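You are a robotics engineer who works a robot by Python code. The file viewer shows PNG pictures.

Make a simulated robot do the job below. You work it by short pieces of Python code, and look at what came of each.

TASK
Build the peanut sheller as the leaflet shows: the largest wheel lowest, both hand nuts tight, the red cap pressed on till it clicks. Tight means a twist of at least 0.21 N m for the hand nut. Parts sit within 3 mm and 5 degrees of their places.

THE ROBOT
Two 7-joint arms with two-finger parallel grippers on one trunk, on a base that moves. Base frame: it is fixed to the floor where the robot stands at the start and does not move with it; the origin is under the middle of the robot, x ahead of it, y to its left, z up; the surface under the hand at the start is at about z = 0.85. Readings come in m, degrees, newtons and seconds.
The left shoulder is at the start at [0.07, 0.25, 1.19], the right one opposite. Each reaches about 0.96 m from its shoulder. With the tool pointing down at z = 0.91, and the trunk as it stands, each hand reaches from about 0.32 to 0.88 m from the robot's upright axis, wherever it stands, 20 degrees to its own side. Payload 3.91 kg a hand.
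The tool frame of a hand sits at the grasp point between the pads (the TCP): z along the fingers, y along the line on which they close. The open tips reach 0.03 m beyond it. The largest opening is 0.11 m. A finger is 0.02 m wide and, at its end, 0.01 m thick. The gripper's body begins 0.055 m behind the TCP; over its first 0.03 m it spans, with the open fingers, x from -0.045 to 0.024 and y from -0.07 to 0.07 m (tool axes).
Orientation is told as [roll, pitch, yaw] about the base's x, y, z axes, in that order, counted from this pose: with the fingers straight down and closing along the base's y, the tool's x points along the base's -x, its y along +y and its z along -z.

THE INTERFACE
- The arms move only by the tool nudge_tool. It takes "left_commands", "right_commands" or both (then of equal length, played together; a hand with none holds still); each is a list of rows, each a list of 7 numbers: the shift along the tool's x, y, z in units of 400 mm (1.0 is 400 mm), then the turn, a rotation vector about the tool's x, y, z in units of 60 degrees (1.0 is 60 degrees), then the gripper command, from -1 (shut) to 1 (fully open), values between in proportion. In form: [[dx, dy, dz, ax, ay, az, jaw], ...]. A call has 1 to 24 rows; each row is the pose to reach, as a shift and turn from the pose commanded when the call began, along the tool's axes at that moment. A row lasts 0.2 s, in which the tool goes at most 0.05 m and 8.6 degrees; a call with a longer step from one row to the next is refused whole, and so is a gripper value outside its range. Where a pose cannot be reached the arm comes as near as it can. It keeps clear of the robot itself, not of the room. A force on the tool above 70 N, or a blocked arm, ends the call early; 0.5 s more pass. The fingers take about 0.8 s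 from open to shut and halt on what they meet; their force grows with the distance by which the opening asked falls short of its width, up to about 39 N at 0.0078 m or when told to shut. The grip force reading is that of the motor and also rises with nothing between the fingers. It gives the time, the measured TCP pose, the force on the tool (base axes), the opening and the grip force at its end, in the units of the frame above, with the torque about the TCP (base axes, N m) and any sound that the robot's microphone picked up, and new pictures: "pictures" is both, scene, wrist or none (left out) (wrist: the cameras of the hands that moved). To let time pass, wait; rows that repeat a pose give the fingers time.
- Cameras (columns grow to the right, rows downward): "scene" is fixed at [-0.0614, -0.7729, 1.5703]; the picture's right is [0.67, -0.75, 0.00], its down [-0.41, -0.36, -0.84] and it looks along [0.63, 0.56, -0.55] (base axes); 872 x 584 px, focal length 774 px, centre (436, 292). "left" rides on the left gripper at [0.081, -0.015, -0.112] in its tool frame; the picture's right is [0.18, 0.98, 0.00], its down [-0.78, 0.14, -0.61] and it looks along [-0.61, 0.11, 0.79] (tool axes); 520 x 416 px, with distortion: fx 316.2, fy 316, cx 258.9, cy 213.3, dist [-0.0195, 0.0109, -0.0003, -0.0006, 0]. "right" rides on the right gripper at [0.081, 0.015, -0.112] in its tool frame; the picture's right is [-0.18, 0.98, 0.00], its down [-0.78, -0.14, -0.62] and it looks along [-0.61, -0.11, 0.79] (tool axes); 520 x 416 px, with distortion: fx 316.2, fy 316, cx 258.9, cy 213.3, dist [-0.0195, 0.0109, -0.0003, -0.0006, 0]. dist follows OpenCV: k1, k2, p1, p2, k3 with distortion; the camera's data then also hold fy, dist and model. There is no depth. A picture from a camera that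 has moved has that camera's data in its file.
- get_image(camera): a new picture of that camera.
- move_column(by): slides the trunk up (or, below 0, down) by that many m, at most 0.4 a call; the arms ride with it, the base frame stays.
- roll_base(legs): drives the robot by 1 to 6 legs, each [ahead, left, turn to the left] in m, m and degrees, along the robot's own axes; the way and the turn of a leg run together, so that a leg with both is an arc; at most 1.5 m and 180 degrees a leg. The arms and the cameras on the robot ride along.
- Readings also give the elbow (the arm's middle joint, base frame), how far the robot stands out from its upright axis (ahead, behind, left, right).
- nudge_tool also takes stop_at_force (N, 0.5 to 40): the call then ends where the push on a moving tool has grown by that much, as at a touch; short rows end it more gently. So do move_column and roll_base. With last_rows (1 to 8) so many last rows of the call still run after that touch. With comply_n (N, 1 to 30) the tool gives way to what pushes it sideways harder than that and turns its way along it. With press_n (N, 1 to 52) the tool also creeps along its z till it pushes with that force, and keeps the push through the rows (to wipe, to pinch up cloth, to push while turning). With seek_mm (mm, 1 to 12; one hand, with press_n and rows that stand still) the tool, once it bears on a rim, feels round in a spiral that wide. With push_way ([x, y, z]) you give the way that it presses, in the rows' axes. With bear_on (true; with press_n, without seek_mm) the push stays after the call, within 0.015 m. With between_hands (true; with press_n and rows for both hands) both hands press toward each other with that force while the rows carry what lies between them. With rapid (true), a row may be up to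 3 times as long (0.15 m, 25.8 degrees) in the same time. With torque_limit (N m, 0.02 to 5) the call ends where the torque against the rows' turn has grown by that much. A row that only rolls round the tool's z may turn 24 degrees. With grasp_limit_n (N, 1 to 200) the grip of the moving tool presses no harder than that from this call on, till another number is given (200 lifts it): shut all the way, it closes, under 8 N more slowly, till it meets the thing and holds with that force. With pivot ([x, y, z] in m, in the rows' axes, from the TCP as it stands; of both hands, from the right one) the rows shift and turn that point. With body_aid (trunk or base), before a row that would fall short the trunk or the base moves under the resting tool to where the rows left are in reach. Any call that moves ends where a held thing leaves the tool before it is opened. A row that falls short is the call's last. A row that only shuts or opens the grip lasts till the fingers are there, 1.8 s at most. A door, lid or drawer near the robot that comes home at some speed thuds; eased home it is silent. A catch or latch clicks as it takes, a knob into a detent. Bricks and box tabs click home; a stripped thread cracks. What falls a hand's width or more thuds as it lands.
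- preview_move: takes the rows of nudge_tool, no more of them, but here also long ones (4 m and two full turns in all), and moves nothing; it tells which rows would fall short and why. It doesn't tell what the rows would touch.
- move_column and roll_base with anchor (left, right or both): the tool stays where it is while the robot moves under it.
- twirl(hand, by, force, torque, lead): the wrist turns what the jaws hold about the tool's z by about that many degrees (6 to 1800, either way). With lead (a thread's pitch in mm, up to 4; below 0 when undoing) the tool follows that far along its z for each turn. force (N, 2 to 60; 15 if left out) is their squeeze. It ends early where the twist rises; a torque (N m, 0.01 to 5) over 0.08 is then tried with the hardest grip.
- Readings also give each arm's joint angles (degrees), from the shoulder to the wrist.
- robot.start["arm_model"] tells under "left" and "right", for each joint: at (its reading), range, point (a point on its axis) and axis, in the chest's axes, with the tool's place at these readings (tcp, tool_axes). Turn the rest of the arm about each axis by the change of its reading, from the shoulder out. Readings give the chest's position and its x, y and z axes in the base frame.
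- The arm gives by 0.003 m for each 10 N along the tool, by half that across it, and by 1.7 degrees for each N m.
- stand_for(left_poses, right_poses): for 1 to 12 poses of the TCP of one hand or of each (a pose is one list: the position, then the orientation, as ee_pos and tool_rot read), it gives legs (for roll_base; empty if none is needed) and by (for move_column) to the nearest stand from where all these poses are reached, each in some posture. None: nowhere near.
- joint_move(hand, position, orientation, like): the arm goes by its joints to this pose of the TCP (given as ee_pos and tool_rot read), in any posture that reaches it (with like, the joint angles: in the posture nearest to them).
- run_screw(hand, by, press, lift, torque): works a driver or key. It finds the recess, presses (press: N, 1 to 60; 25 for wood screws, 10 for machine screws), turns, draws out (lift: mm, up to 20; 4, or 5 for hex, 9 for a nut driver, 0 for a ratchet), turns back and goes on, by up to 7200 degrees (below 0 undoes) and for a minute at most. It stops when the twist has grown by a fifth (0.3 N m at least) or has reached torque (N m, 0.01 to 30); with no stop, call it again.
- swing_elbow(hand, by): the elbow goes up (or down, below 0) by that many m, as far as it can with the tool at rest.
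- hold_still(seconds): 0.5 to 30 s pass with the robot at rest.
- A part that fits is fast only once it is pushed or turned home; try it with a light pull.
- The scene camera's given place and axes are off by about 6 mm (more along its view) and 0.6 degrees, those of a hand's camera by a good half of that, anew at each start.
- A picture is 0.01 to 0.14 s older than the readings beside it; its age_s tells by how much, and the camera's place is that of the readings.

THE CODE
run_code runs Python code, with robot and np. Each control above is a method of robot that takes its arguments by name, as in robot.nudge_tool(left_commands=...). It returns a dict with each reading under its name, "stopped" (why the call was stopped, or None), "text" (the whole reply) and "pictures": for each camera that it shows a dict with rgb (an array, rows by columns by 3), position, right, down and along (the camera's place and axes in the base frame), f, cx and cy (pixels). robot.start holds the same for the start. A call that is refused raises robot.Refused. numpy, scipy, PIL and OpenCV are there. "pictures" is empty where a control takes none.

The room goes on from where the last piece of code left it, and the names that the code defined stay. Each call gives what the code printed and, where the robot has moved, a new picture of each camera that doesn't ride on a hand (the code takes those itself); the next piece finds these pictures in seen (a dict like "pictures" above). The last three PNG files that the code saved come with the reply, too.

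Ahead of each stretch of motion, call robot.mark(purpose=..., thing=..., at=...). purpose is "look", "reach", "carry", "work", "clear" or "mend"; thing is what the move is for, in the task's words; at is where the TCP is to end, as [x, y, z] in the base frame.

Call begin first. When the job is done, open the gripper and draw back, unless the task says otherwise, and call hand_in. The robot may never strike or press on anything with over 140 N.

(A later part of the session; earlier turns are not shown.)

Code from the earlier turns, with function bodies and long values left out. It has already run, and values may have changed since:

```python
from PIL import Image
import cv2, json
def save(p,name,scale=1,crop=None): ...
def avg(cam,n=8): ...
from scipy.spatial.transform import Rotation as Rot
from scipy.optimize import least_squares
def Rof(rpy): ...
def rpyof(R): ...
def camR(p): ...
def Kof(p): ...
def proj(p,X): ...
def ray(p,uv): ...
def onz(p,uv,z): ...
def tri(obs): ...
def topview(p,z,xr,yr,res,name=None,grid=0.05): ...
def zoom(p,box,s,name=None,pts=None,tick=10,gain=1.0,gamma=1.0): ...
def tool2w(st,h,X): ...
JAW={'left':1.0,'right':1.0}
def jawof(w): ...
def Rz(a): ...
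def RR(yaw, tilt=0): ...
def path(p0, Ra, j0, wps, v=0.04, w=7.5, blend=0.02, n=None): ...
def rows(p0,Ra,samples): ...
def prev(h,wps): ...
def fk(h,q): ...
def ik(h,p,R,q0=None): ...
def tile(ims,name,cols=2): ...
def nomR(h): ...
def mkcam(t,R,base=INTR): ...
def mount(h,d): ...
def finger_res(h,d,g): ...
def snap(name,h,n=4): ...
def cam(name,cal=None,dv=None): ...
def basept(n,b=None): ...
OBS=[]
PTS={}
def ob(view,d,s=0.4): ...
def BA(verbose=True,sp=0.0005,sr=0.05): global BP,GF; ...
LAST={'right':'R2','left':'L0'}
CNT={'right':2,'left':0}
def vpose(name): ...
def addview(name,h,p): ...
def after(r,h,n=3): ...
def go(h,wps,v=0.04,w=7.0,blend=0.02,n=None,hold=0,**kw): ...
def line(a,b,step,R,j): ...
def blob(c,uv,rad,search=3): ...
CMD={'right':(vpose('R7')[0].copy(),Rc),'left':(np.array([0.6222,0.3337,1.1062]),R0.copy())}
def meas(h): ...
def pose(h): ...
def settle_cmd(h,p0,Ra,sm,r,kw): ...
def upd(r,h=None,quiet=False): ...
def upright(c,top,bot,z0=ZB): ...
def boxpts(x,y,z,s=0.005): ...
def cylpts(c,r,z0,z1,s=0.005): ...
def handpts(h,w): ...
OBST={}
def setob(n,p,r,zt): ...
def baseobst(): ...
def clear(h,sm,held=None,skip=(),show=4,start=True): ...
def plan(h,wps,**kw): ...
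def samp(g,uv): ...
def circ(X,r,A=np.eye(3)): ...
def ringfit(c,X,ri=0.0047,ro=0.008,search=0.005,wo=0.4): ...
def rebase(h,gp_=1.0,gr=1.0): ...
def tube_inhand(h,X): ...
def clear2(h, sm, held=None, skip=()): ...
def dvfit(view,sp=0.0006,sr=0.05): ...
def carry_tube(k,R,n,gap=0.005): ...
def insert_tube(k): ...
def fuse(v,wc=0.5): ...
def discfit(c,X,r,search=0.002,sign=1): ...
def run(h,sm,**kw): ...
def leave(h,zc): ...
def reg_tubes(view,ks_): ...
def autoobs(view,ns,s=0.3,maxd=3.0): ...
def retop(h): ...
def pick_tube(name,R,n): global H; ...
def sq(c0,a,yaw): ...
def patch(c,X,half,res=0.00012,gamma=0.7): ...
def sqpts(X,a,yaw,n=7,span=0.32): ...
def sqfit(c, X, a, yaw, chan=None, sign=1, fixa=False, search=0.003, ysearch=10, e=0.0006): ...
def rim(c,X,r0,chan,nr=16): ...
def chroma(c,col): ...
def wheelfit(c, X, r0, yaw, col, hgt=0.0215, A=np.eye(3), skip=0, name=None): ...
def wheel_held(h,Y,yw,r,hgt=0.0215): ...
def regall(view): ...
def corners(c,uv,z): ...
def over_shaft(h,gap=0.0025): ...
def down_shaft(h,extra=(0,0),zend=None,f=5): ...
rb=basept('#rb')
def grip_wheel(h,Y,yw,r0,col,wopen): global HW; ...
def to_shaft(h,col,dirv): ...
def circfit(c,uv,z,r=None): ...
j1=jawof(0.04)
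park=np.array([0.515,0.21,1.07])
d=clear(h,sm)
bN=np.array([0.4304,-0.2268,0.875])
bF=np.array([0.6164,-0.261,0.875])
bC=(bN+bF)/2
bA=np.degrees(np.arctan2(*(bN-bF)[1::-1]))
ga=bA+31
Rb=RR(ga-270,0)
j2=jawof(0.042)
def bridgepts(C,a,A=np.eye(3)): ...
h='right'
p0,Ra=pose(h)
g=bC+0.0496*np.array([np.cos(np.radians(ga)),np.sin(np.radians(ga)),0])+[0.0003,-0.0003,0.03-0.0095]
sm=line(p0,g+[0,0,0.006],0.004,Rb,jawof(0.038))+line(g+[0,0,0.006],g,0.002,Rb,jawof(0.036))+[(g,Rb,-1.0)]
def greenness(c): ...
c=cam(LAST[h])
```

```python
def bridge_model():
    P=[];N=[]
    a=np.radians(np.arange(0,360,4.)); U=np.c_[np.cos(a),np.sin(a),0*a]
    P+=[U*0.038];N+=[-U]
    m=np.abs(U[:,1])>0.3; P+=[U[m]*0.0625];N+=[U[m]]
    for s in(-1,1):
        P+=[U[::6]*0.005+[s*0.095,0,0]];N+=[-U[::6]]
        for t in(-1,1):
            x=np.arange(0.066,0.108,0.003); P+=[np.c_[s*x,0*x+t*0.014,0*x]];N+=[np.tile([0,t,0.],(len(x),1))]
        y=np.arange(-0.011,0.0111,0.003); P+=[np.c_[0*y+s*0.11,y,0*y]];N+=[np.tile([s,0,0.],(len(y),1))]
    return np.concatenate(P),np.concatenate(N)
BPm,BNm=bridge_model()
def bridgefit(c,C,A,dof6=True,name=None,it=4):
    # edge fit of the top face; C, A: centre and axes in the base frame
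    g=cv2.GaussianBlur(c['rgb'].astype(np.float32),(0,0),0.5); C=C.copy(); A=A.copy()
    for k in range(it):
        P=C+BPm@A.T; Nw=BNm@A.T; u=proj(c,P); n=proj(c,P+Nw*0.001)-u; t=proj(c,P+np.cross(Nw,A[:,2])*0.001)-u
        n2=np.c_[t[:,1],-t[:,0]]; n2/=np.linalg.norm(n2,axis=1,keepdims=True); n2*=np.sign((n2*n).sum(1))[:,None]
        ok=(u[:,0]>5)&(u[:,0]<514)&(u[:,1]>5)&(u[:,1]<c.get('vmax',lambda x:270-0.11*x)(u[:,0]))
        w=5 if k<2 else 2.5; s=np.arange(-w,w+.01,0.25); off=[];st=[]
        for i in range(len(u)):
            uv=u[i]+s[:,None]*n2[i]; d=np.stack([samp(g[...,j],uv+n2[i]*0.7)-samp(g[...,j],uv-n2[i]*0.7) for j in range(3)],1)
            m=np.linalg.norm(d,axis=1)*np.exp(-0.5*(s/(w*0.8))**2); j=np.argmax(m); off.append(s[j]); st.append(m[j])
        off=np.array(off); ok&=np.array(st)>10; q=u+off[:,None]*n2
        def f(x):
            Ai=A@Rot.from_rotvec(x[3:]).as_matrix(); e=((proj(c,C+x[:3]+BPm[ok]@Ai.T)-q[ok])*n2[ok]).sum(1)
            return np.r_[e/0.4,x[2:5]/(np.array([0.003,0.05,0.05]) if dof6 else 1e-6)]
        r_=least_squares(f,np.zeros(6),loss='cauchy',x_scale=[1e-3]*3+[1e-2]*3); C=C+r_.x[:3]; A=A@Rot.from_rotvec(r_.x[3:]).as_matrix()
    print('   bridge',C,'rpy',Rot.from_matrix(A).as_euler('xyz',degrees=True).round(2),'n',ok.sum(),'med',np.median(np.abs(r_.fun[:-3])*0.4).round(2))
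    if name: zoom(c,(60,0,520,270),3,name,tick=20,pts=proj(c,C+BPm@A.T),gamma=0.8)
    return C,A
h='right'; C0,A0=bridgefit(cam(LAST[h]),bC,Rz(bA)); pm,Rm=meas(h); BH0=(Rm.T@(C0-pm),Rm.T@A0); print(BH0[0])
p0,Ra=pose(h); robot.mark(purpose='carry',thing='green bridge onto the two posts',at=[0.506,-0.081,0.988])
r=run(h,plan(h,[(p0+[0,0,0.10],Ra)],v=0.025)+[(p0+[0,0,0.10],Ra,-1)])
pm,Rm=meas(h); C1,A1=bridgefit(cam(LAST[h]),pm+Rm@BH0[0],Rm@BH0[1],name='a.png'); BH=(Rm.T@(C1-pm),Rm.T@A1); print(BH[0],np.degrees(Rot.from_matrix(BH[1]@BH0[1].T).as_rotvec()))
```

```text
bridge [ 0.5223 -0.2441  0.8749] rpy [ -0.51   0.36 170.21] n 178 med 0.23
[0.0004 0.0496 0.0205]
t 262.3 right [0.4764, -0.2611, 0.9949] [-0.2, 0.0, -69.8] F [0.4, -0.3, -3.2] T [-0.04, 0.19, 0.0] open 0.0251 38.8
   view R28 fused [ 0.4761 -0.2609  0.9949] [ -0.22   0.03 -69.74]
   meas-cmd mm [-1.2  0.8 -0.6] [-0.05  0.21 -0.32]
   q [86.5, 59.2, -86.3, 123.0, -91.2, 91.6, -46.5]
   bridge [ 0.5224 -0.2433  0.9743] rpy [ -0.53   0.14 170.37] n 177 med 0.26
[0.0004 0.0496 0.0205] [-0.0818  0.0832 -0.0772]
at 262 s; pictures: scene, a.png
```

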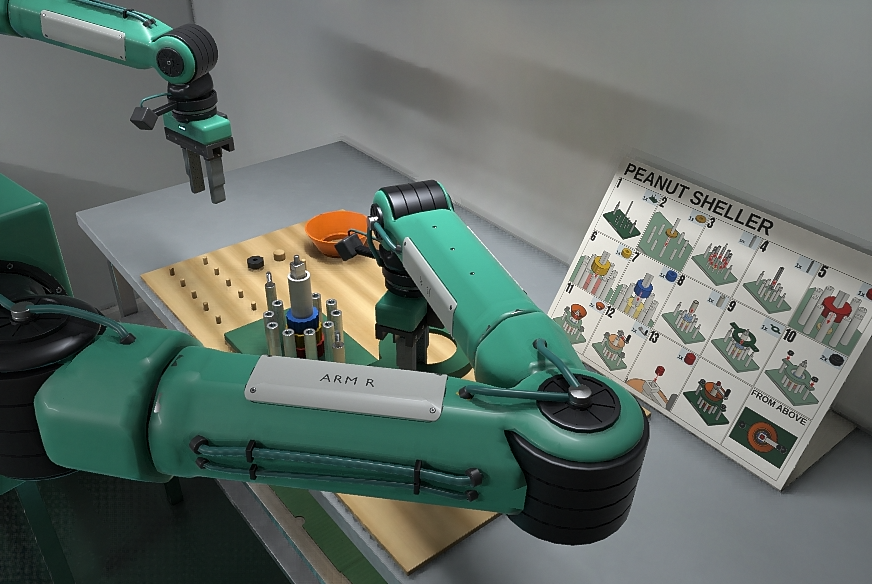

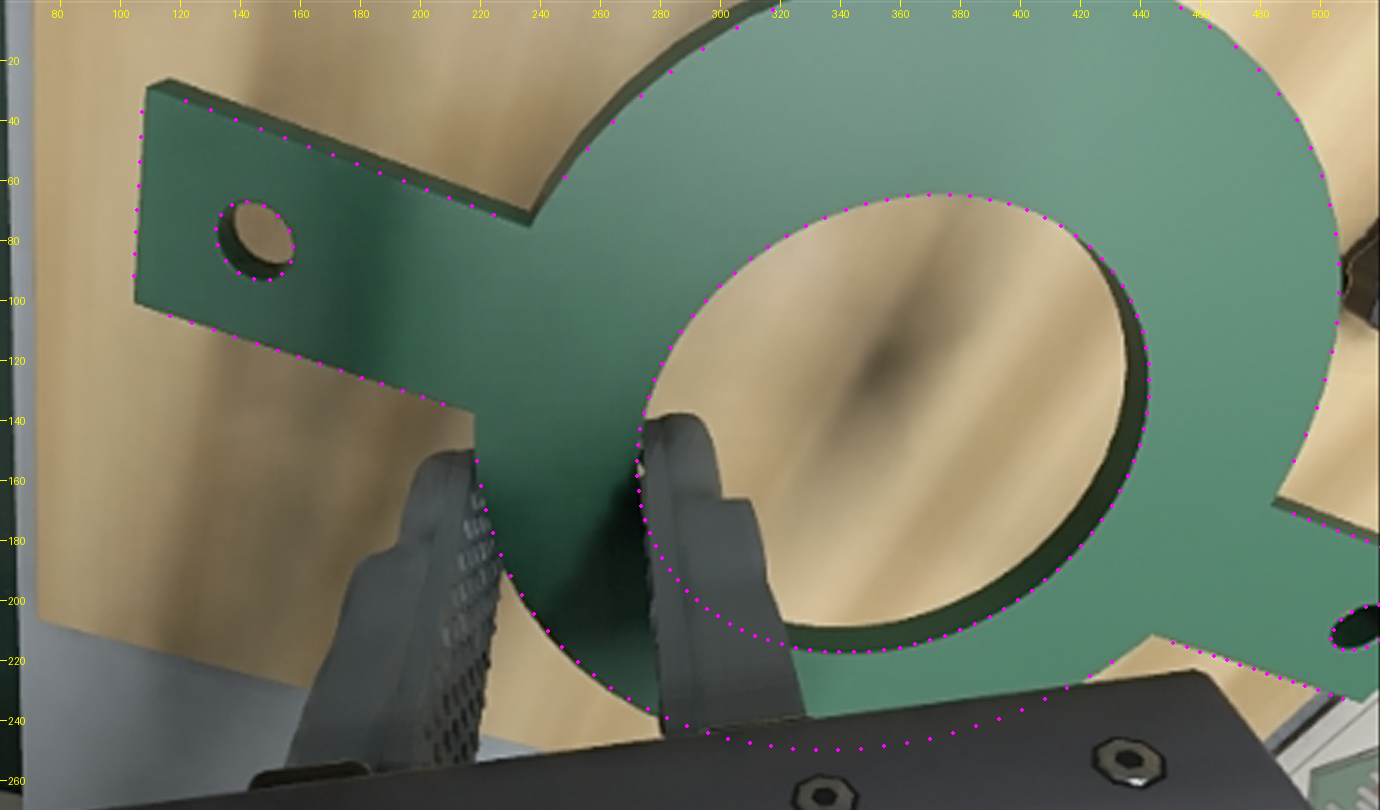

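```python
import inspect
print(BH)
print(pose('right'), JAW)
print(OBST)
```

```text
(array([0.0004, 0.0496, 0.0205]), array([[ 0.4984, -0.867 , -0.0063],
       [-0.867 , -0.4983, -0.0104],
       [ 0.0059,  0.0107, -0.9999]]))
(array([ 0.4773, -0.2616,  0.9955]), array([[-0.3515,  0.9362,  0.    ],
       [ 0.9362,  0.3515,  0.    ],
       [ 0.    ,  0.    , -1.    ]])) {'left': -0.20000000000000007, 'right': -1}
{'rod': (array([ 0.4889, -0.0343]), 0.0036, np.float64(1.038813992007799)), 'postL': (array([0.505 , 0.0592]), 0.0085, np.float64(0.9442892967555478)), 'studL': (array([0.505 , 0.0592]), 0.004, np.float64(0.9666899535261696)), 'postR': (array([ 0.4727, -0.1277]), 0.0085, np.float64(0.9442892967555478)), 'studR': (array([ 0.4727, -0.1277]), 0.004, np.float64(0.9666899535261696)), 'pin0': (array([ 0.5362, -0.0424]), 0.0036, np.float64(0.9045852586662991)), 'pin1': (array([ 0.532, -0.013]), 0.0036, np.float64(0.9045852586662991)), 'pin2': (array([0.5113, 0.0083]), 0.0036, np.float64(0.9045852586662991)), 'pin3': (array([0.482 , 0.0133]), 0.0036, np.float64(0.9045852586662991)), 'pin4': (array([0.4554, 0.0002]), 0.0036, np.float64(0.9045852586662991)), 'pin5': (array([ 0.4415, -0.0261]), 0.0036, np.float64(0.9045852586662991)), 'pin6': (array([ 0.4457, -0.0555]), 0.0036, np.float64(0.9045852586662991)), 'pin7': (array([ 0.4664, -0.0768]), 0.0036, np.float64(0.9045852586662991)), 'pin8': (array([ 0.4957, -0.0818]), 0.0036, np.float64(0.9045852586662991)), 'pin9': (array([ 0.5223, -0.0687]), 0.0036, np.float64(0.9045852586662991)), 'hopper': (array([0.765, 0.18 ]), 0.066, 0.905), 'nutL': (array([0.6049, 0.2393]), 0.016, 0.873), 'tube0': (array([ 0.5362, -0.0424]), 0.009, 0.9442), 'tube5': (array([ 0.4415, -0.0261]), 0.009, 0.9442), 'tube9': (array([ 0.5223, -0.0687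]), 0.009, 0.9442), 'tube4': (array([0.4554, 0.0002]), 0.009, 0.9442), 'tube8': (array([ 0.4957, -0.0818]), 0.009, 0.9442), 'tube3': (array([0.482 , 0.0133]), 0.009, 0.9442), 'tube7': (array([ 0.4664, -0.0768]), 0.009, 0.9442), 'tube2': (array([0.5113, 0.0083]), 0.009, 0.9442), 'tube6': (array([ 0.4457, -0.0555]), 0.009, 0.9442), 'tube1': (array([ 0.532, -0.013]), 0.009, 0.9442), 'shaft': (array([ 0.4889, -0.0343]), 0.0115, 1.03), 'shaftpeg': (array([0.6364, 0.1432]), 0.004, 0.905), 'crankhub': (array([ 0.6944, -0.0391]), 0.02, 0.88), 'crankgrip': (array([ 0.683, -0.113]), 0.008, 0.918), 'nutR': (array([ 0.6777, -0.2204]), 0.016, 0.876), 'wheels': (array([ 0.4889, -0.0343]), 0.023, 0.9447), 'spacer': (array([ 0.4889, -0.0343]), 0.017, 1.0085)}
at 262 s; pictures: none, as the robot has not moved
```

```python
Image.fromarray(np.clip(cam('R28')['rgb'],0,255).astype(np.uint8)).resize((1040,832)).save('a.png')
s=robot.get_image(camera='scene'); 
sc=s['pictures']['scene'] if 'pictures' in s else s
Image.fromarray(sc['rgb'].astype(np.uint8)).save('b.png')
```

```text
at 262 s; pictures: a.png, b.png
```

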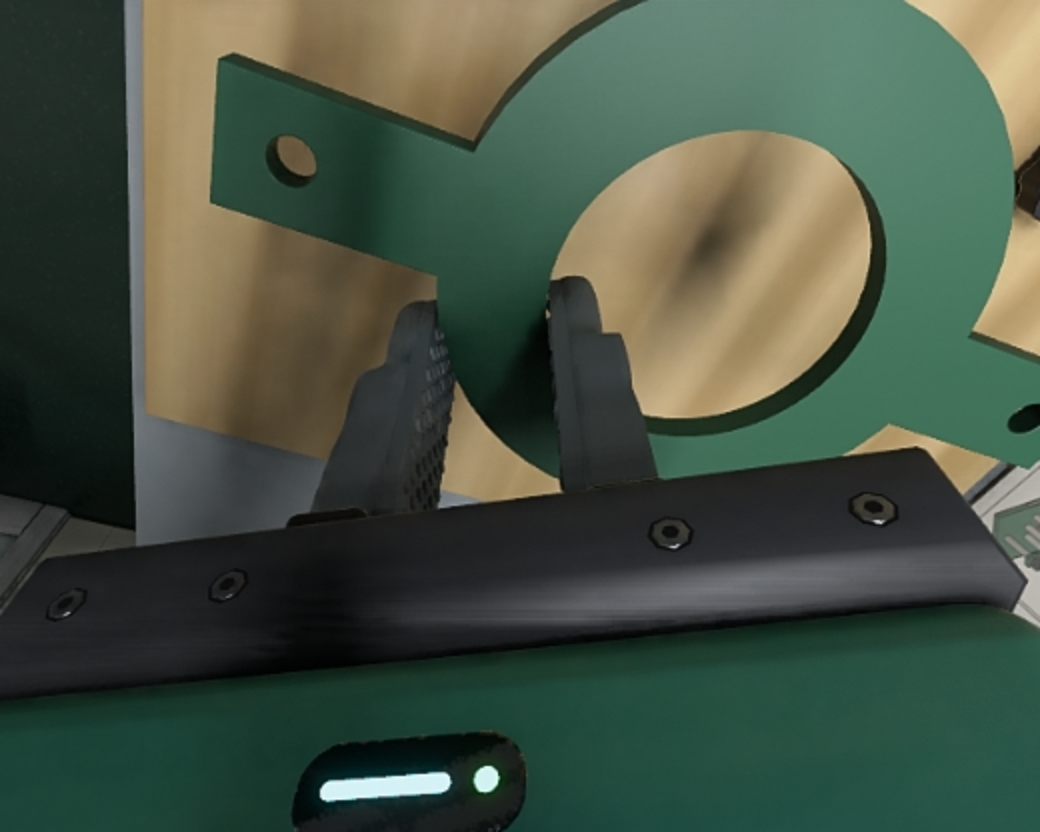

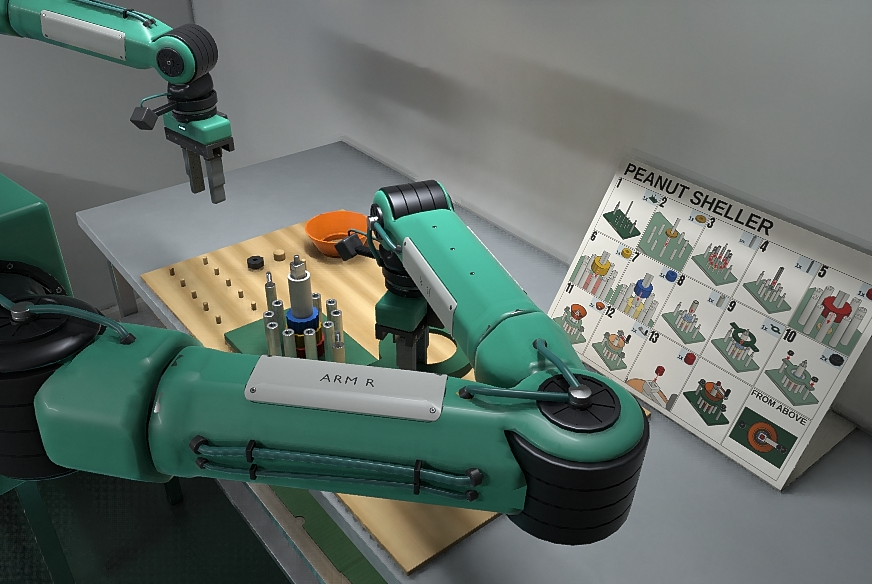

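```python
ROD=np.array([0.4889,-0.0343])
def bridge_tool(Cw,yaw):
    Aw=Rz(yaw); Rt=Aw@BH[1].T; return np.array(Cw)-Rt@BH[0],Rt
pB,RB=bridge_tool([*ROD,1.03],-99.81)
print(pB,rpyof(RB))
bp_=np.r_[bridgepts(np.zeros(3),0),bridgepts(np.array([0,0,-0.008]),0),circ([0,0,-0.016],0.0625),circ([0,0,-0.016],0.058)]
HB=BH[0]+bp_@BH[1].T
p0,R0=pose('right')
def at(z): return np.array([pB[0],pB[1],z])
sm=plan('right',[(p0+[0,0.0,0.045],RR(-62,0) if False else Rot.from_rotvec([0,0,np.radians(8)]).as_matrix()@R0),(np.array([0.487,-0.2,1.092]),Rot.from_rotvec([0,0,np.radians(35)]).as_matrix()@R0),(at(1.092),RB),(at(1.04),RB)],v=0.035,w=7,blend=0.015)
print(len(sm)); clear('right',sm,held=(HB,0.025))
print(prev('right',[(at(1.092),RB),(at(0.988),RB)]))
```

```text
[ 0.5061 -0.0806  1.051 ] [-0.5981 -0.3622 20.0816]
16
   clear: [('shaft', 'finger', np.float64(9.7), 0.96), ('spacer', 'finger', np.float64(9.9), 0.96), ('rod', 'held', np.float64(16.8), 0.62), ('rod', 'finger', np.float64(17.4), 0.96)]
every row is in reach
at 262 s; pictures: scene
```

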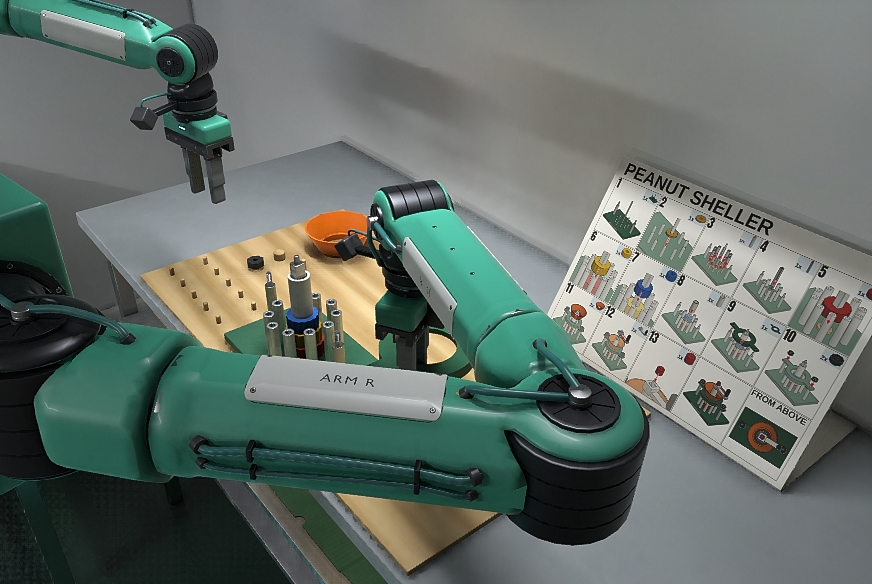

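```python
RBh=Rot.from_rotvec(0.5*Rot.from_matrix(RB@RR(20.08,0).T).as_rotvec()).as_matrix()@RR(20.08,0)
pB=np.array([*ROD,1.03])-RBh@BH[0]; RB=RBh
robot.mark(purpose="carry",thing="bridge",at=[float(pB[0]),float(pB[1]),0.988])
sm=plan('right',[(p0+[0,0.0,0.045],Rot.from_rotvec([0,0,np.radians(8)]).as_matrix()@R0),(np.array([0.487,-0.2,1.092]),Rot.from_rotvec([0,0,np.radians(35)]).as_matrix()@R0),(at(1.092),RB),(at(1.075),RB)],v=0.035,w=7,blend=0.015)
sm+=line(at(1.075),at(1.025),0.0125,RB,-1)+line(at(1.025),at(1.008),0.0045,RB,-1)
print(len(sm)); clear('right',sm,held=(HB,0.025))
r=run('right',sm)
c=cam(LAST['right']); zoom(c,(0,0,520,300),2.4,'a.png',tick=20,pts=proj(c,np.array([basept('#stR'),basept('#rt'),basept('#stL')])))
snap('L49','left',3); c=cam('L49'); zoom(c,(0,0,260,200),4,'b.png',tick=20,pts=proj(c,np.array([basept('#stL')])))
```

```text
19
   clear: [('spacer', 'finger', np.float64(4.1), 0.97), ('shaft', 'finger', np.float64(9.5), 0.97), ('rod', 'held', np.float64(17.1), 0.55), ('rod', 'finger', np.float64(17.3), 0.97)]
t 266.7 right [0.4773, -0.0812, 1.0078] [-0.3, -0.5, -14.8] F [1.0, 0.3, -2.3] T [-0.15, 0.01, 0.0] open 0.0243 39.3
   view R29 fused [ 0.4763 -0.0822  1.0081] [-0.63 -0.19 26.84]
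   meas-cmd mm [-0.4  0.1  0.1] [ -0.01  -0.44 -27.95]
   q [87.8, 32.3, -85.8, 117.5, -90.9, 93.9, -80.1]
at 267 s; pictures: scene, a.png, b.png
```

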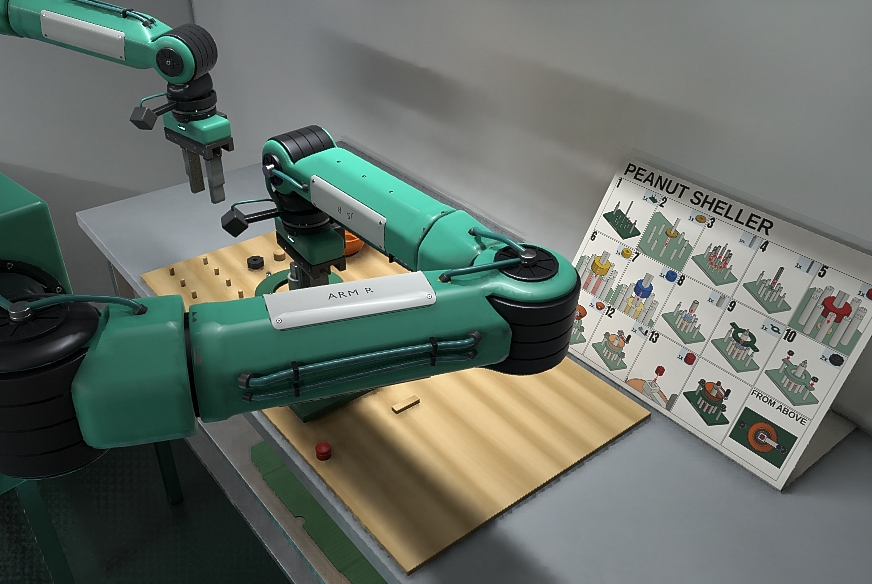

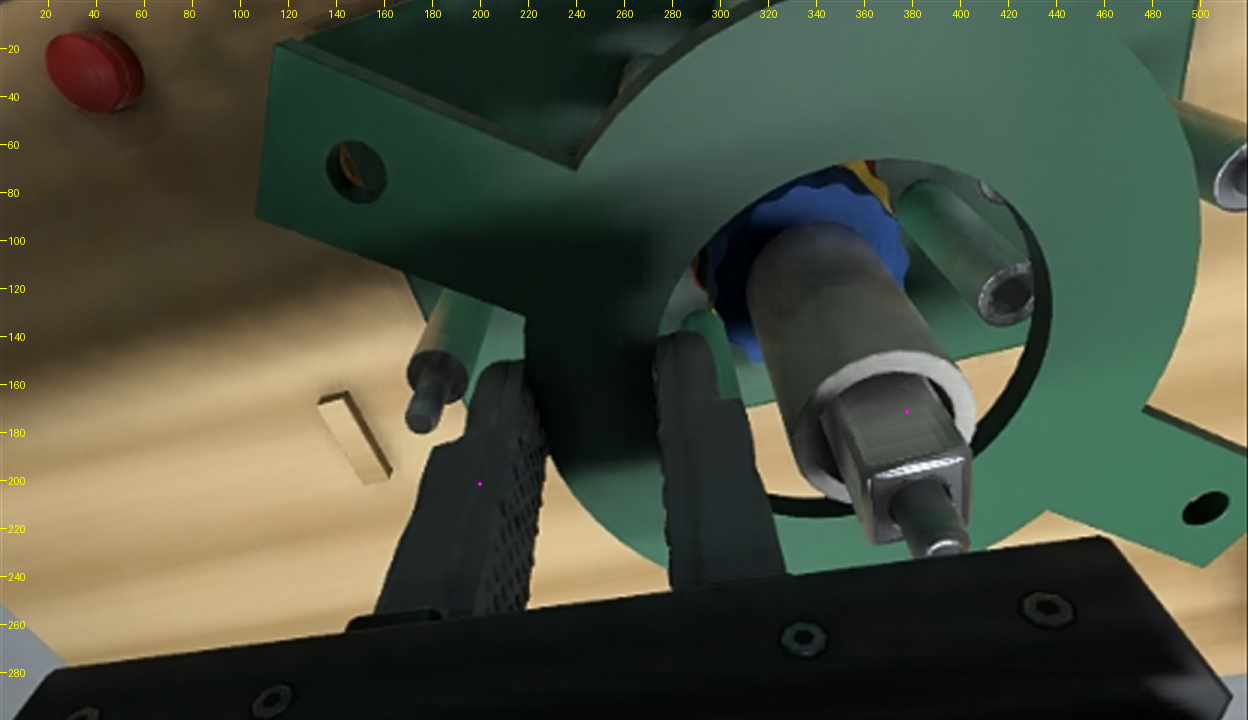

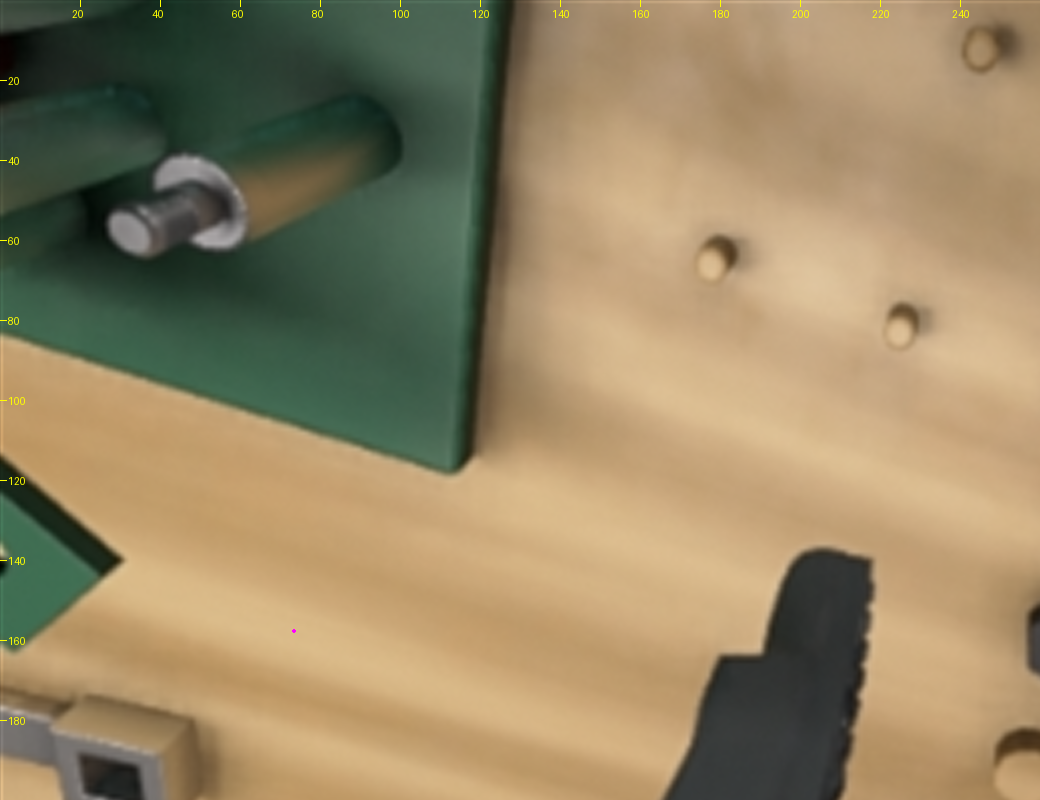

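```python
R0=np.diag([-1.,1,-1])
print(rpyof(pose('right')[1]),pose('right')[0])
```

```text
[ -0.2425  -0.2746 -14.6292] [ 0.4767 -0.0823  1.008 ]
at 267 s; pictures: none, as the robot has not moved
```

```python
snap('R29','right',4); snap('L49','left',3)
for v in ['R29','L49']: print(v,vpose(v)[0],rpyof(vpose(v)[1]))
print(CMD['right'][0],rpyof(CMD['right'][1]), 'cmd target',pB,rpyof(RB))
c=cam('R29'); pm,Rm=meas('right')
C,A=bridgefit(c,pm+Rm@BH[0],Rm@BH[1])
print('in hand',Rm.T@(C-pm),BH[0],Rot.from_matrix((Rm.T@A)@BH[1].T).as_rotvec()*57.3)
zoom(c,(60,0,520,270),3,'a.png',tick=20,pts=np.r_[proj(c,np.array([basept('#stR'),basept('#rt'),basept('#shR'),basept('#shL')])),proj(c,C+BPm@A.T)],gamma=0.7)
c=cam('L49'); zoom(c,(0,0,260,200),4,'b.png',tick=20,pts=proj(c,np.array([basept('#stL')])))
```

```text
R29 [ 0.4763 -0.0822  1.0081] [ -0.3275  -0.5678 -14.8105]
L49 [0.5152 0.2094 1.0693] [-0.0954 -0.0227 -0.2549]
[ 0.4767 -0.0823  1.008 ] [ -0.2425  -0.2746 -14.6292] cmd target [ 0.4767 -0.0823  1.0507] [ -0.2425  -0.2746 -14.6292]
   bridge [ 0.4896 -0.035   0.9846] rpy [   0.29   -0.16 -135.96] n 140 med 0.45
in hand [-0.0005  0.0492  0.0232] [0.0004 0.0496 0.0205] [0.5672 0.0482 1.2518]
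at 267 s; pictures: a.png, b.png
```

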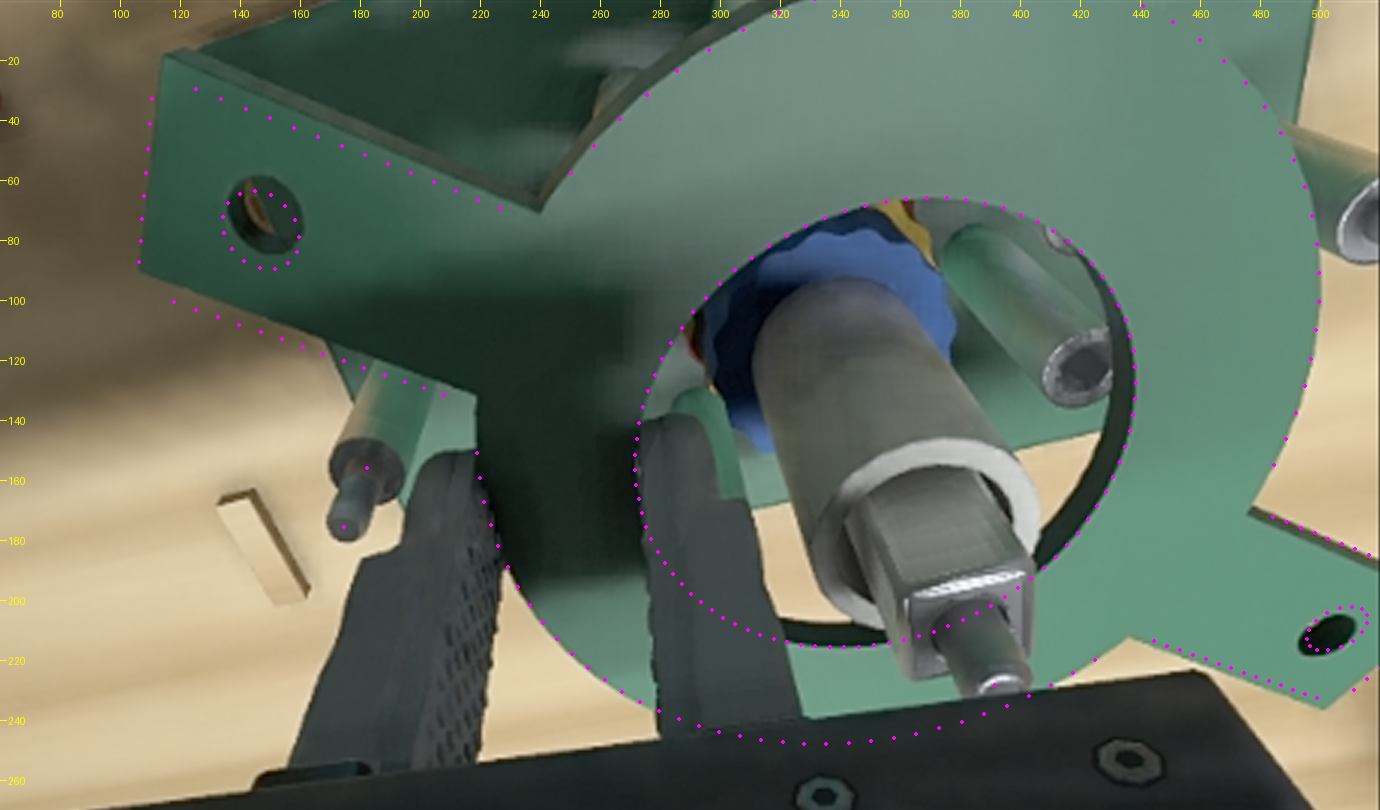

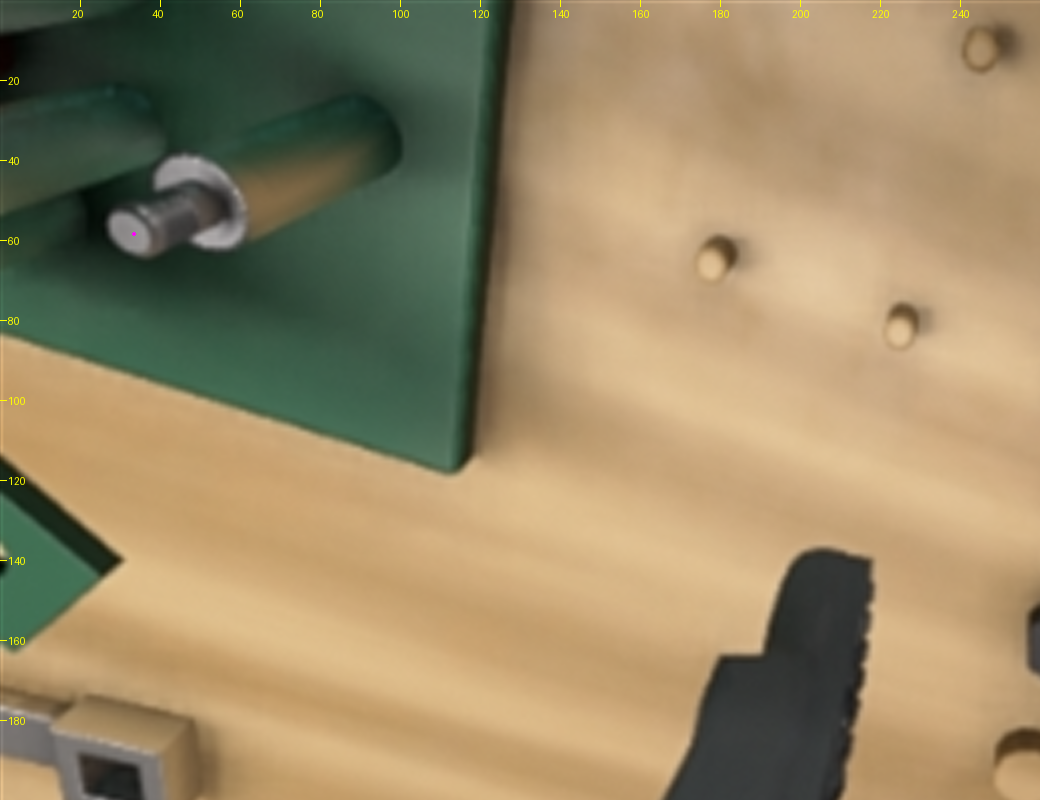

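```python
c=cam('R29'); pm,Rm=meas('right')
M=np.array([[-0.095,0,0],[0.095,0,0],[-0.11,0.014,0],[-0.11,-0.014,0],[0.11,0.014,0],[0.11,-0.014,0]])
print(proj(c,C+M@A.T).round(1))
def pnp(c,C,A,M,U):
    f=lambda x:np.r_[(proj(c,C+x[:3]+M@(A@Rot.from_rotvec(x[3:]).as_matrix()).T)-U).ravel(),x[2]/0.005,x[3:5]/0.1]
    s=least_squares(f,np.zeros(6),x_scale=[1e-3]*3+[1e-2]*3); print('res',s.fun.round(1)); return C+s.x[:3],A@Rot.from_rotvec(s.x[3:]).as_matrix()
z1=zoom(c,(95,5,245,145),5,tick=10,gamma=0.6); z2=zoom(c,(420,150,520,250),7,tick=10,gamma=0.7)
z1.save('a.png'); z2.save('b.png')
```

```text
[[505.7 209.7]
 [147.1  76.9]
 [505.6 234.9]
 [549.1 198. ]
 [105.6  96.6]
 [111.3  24.2]]
at 267 s; pictures: a.png, b.png
```

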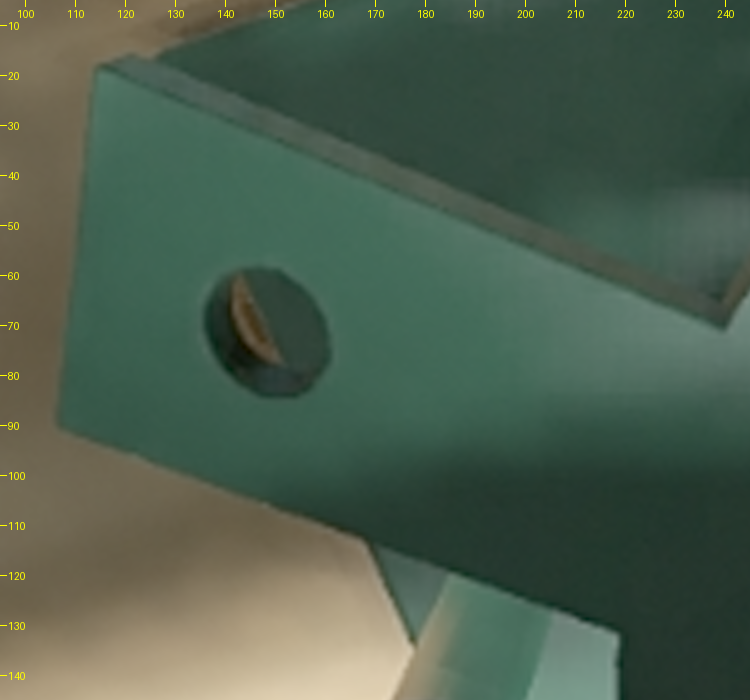

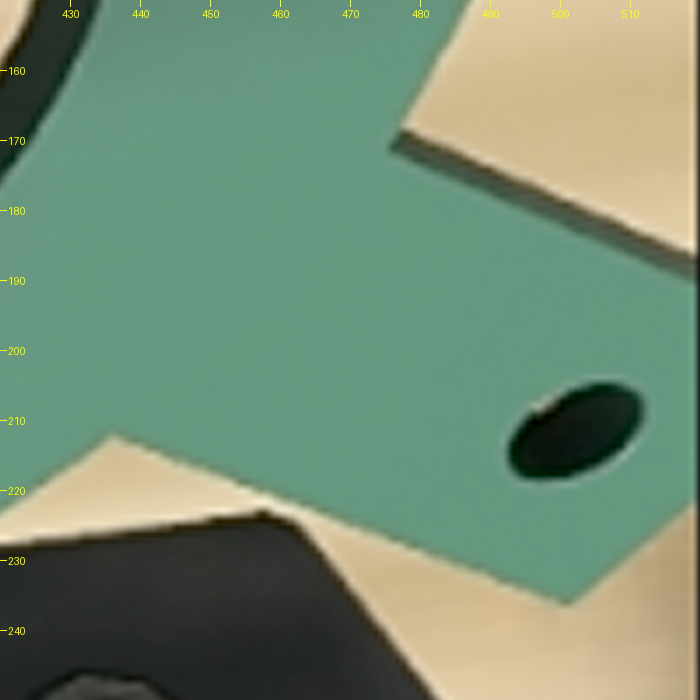

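```python
Mx=np.array([[-0.095,0,0],[0.095,0,0],[-0.11,0.014,0],[0.11,0.014,0],[0.11,-0.014,0],[0.0609,0.014,0],[0.0609,-0.014,0],[-0.0609,0.014,0],[-0.0609,-0.014,0]])
U=np.array([[502.3,211.4],[148.5,71.3],[501.2,236.3],[106,90],[114,18.3],[219,131.5],[240,70.7],[436,212],[475.5,171]])
C1,A1=pnp(c,C,A,Mx,U)
C1,A1=bridgefit(c,C1,A1,name='a.png')
print('in hand',Rm.T@(C1-pm),BH[0],Rot.from_matrix((Rm.T@A1)@BH[1].T).as_rotvec()*57.3)
print('holes',C1+Mx[:2]@A1.T)
print([ (n,basept(n)) for n in ['#stL','#stR']])
```

```text
res [ 0.5  0.3 -0.1  0.2  0.7  0.3  0.5  0.2 -0.7 -0.7  0.4  0.2  0.5  0.3 -1.2 -0.4 -0.7 -0.3 -0.1 -0.2  0. ]
   bridge [ 0.4897 -0.035   0.9843] rpy [  -0.2    -0.07 -137.15] n 182 med 0.26
in hand [-0.0006  0.0493  0.0236] [0.0004 0.0496 0.0205] [0.2492 0.4363 2.4401]
holes [[ 0.5594  0.0296  0.9842]
 [ 0.4201 -0.0996  0.9844]]
[('#stL', array([0.505 , 0.0592, 0.9667])), ('#stR', array([ 0.4727, -0.1277,  0.9667]))]
at 267 s; pictures: a.png
```

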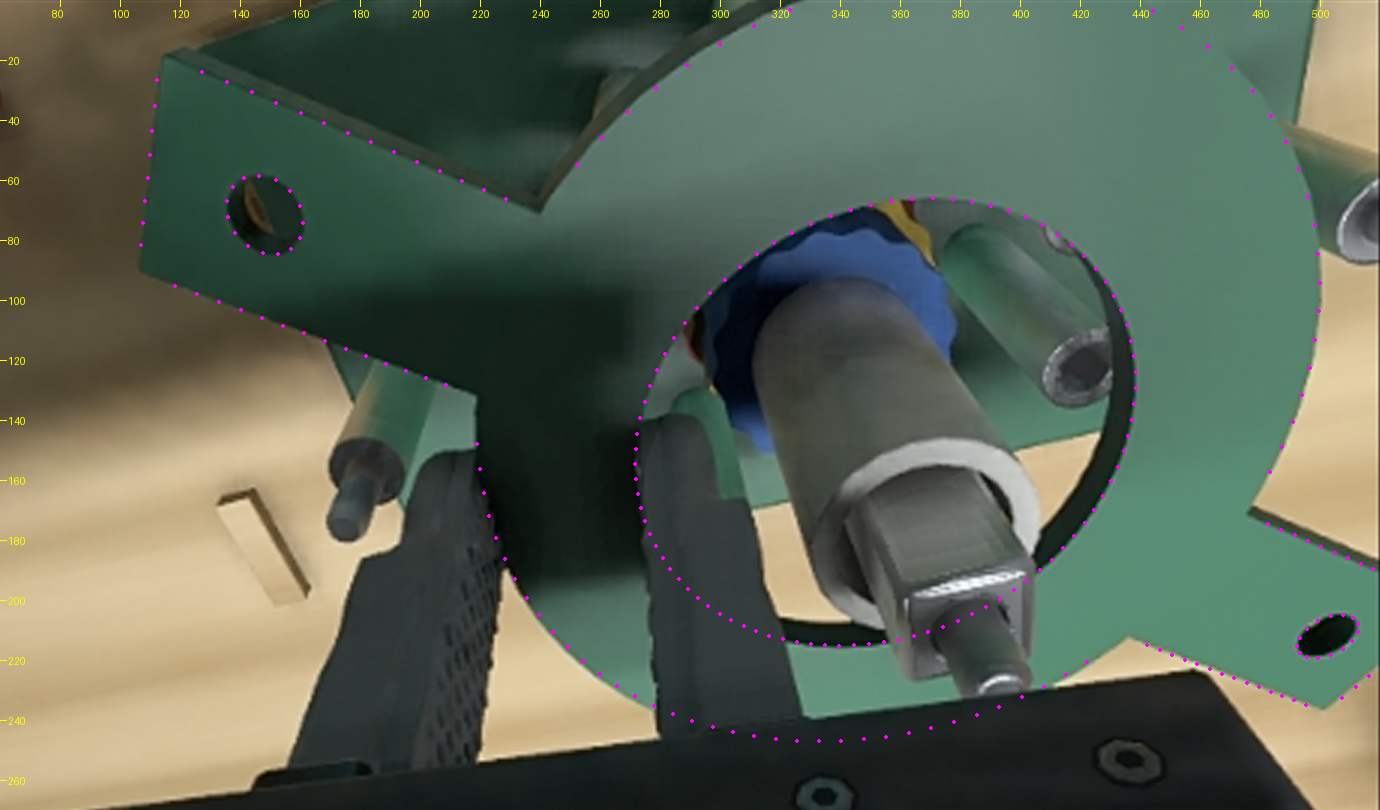

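```python
BH=(Rm.T@(C1-pm),Rm.T@A1)
yawB=Rot.from_matrix(A1).as_euler('xyz',degrees=True)[2]; dth=-99.81-yawB
pc,Rc=pose('right')
Cc=pc+Rc@BH[0]; Ac=Rc@BH[1]; print(Cc,Rot.from_matrix(Ac).as_euler('xyz',degrees=True))
dth=-99.81-Rot.from_matrix(Ac).as_euler('xyz',degrees=True)[2]
Ct=np.array([0.4889,-0.0343,0.9800])
fr=[0.05,0.17,0.33,0.5,0.67,0.82,0.93,0.985,1.0]
sm=[]
for f_ in fr:
    Rk=Rz(dth*f_)@Rc; Ck=Cc+(Ct-Cc)*np.array([f_,f_,f_**3]); sm.append((Ck-Rk@BH[0],Rk,-1))
print(sm[-1][0],rpyof(sm[-1][1]),Rot.from_matrix(sm[-1][1]@BH[1]).as_euler('xyz',degrees=True))
HB=BH[0]+bp_@BH[1].T
clear('right',sm,held=(HB,0.025))
r=run('right',sm)
c=cam(LAST['right']); pm,Rm=meas('right')
C2,A2=bridgefit(c,pm+Rm@BH[0],Rm@BH[1])
print('in hand',Rm.T@(C2-pm),BH[0],Rot.from_matrix((Rm.T@A2)@BH[1].T).as_rotvec()*57.3); print('holes',C2+Mx[:2]@A2.T)
zoom(c,(60,0,520,270),3,'a.png',tick=20,pts=np.r_[proj(c,np.array([basept('#stR'),basept('#rt'),basept('#shR'),basept('#shL')])),proj(c,C2+BPm@A2.T)],gamma=0.7)
snap('L50','left',3); c=cam('L50'); zoom(c,(0,0,130,130),7,'b.png',tick=10,pts=np.r_[proj(c,np.array([basept('#stL')])),proj(c,C2+BPm@A2.T)])
```

```text
[ 0.4898 -0.0349  0.9842] [  -0.4952   -0.1587 -136.9626]
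[ 0.507  -0.08    1.0038] [-0.2425 -0.2746 22.5234] [ -0.4952  -0.1587 -99.81  ]
   clear: [('spacer', 'finger', np.float64(3.7), 0.89), ('studL', 'held', np.float64(5.1), 0.89), ('studR', 'held', np.float64(5.6), 0.89), ('shaft', 'finger', np.float64(9.1), 0.89)]
t 268.8 right [0.507, -0.0792, 1.004] [-0.4, -0.4, 22.3] F [-0.2, 0.6, -2.3] T [-0.12, -0.06, 0.0] open 0.0243 38.7
   view R30 fused [ 0.5067 -0.079   1.0043] [-0.43 -0.43 22.32]
   meas-cmd mm [-0.3  0.9  0.5] [-0.12 -0.22 -0.21]
   q [88.1, 31.2, -86.6, 112.2, -91.4, 92.9, -121.5]
   bridge [ 0.4887 -0.0334  0.9804] rpy [   0.03   -0.25 -100.11] n 169 med 0.26
in hand [-0.0006  0.0493  0.0235] [-0.0006  0.0493  0.0236] [ 0.1665 -0.2402  0.0904]
holes [[ 0.5054  0.0602  0.98  ]
 [ 0.4721 -0.1269  0.9808]]
at 269 s; pictures: scene, a.png, b.png
```

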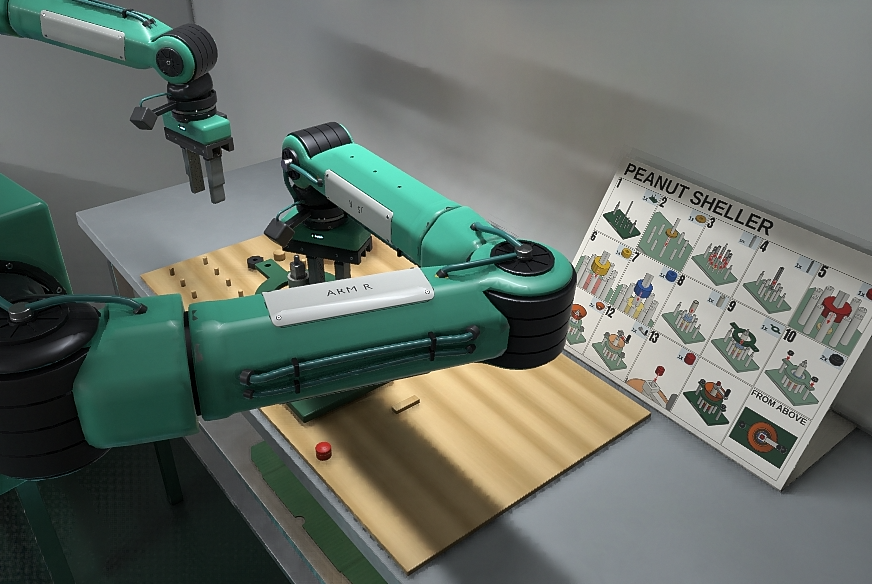

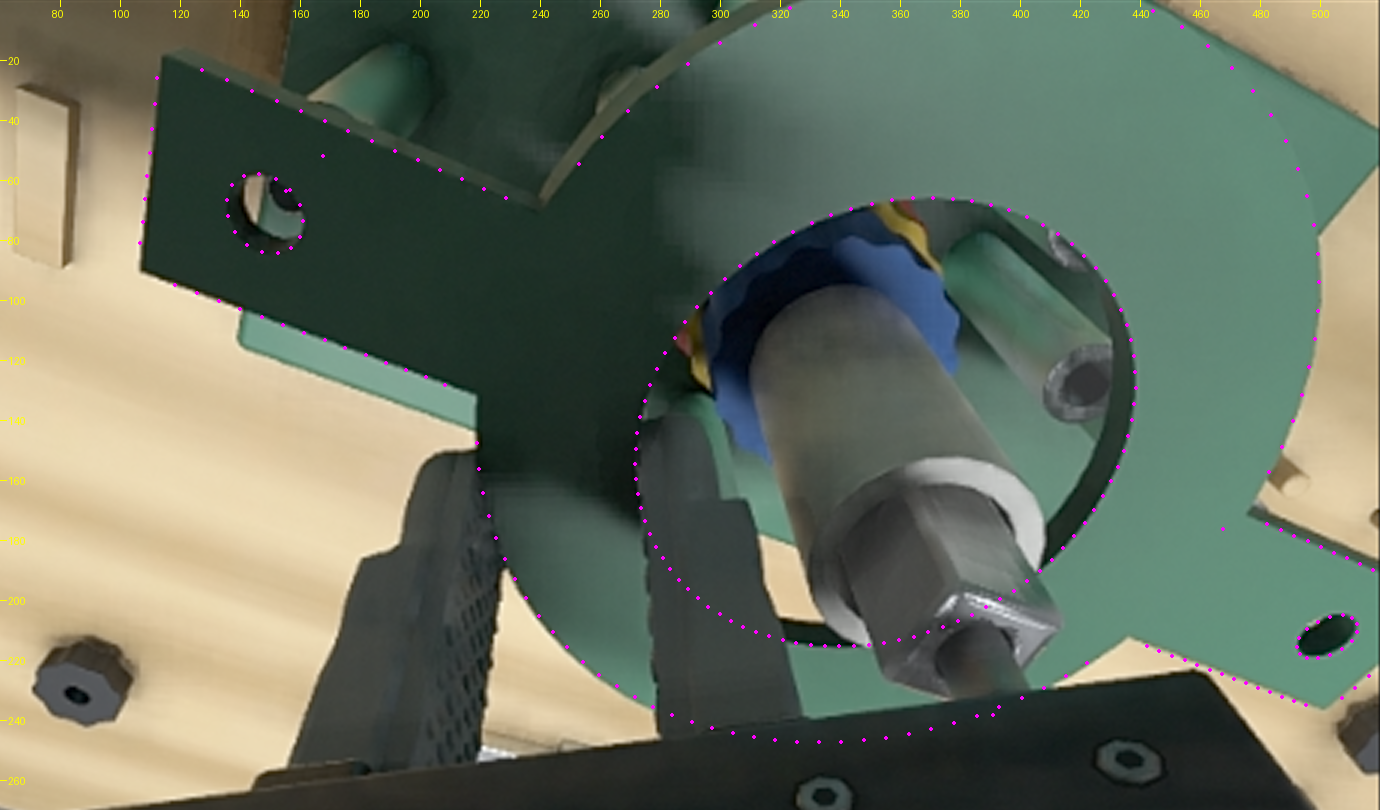

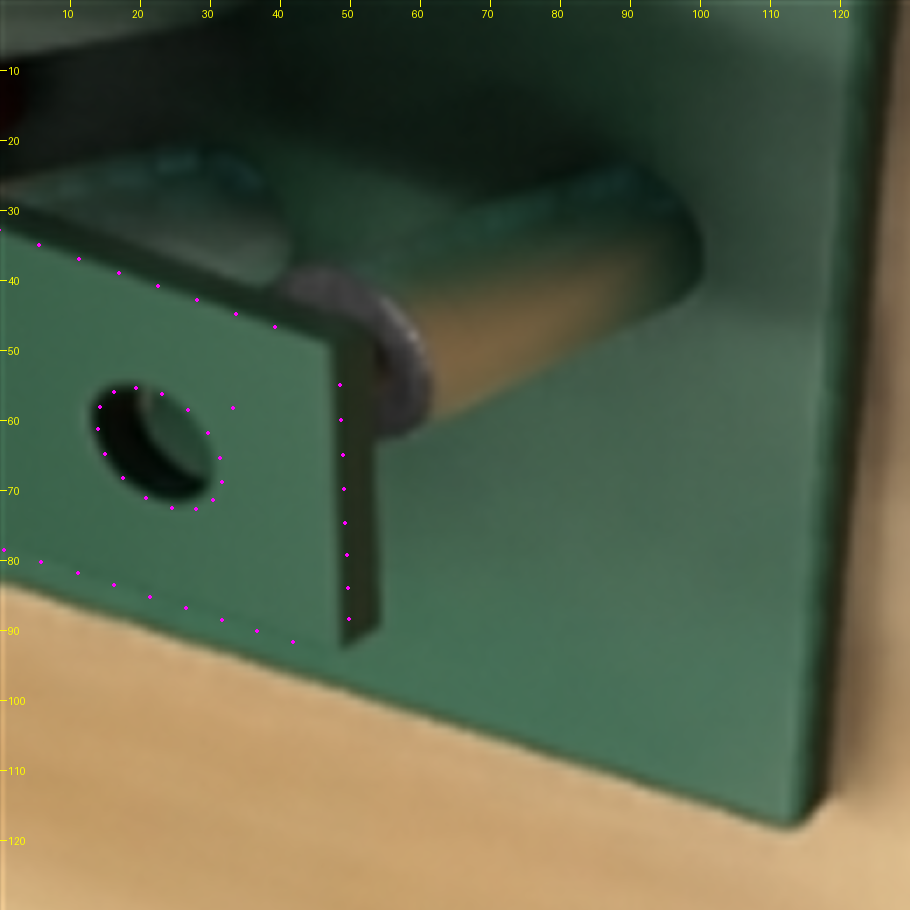

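```python
c=cam('R30'); sR=basept('#stR')
ft=sR.copy(); ft[2]=0.8747
pts=np.r_[circ(sR,0.004)[::3],circ(sR-[0,0,0.001],0.004)[::3],circ(ft,0.008)[::3]]
zoom(c,(125,5,215,95),10,'a.png',tick=10,pts=proj(c,pts),gamma=0.55)
autoobs('R30',[])
zoom(c,(380,60,450,150),10,'b.png',tick=10,pts=proj(c,np.concatenate([circ(PTS['T%d'%k],0.008)[::3] for k in range(10)])),gamma=0.7)
```

```text
seen 
   rod top [0.9 0.6 0. ] 1
at 269 s; pictures: a.png, b.png
```

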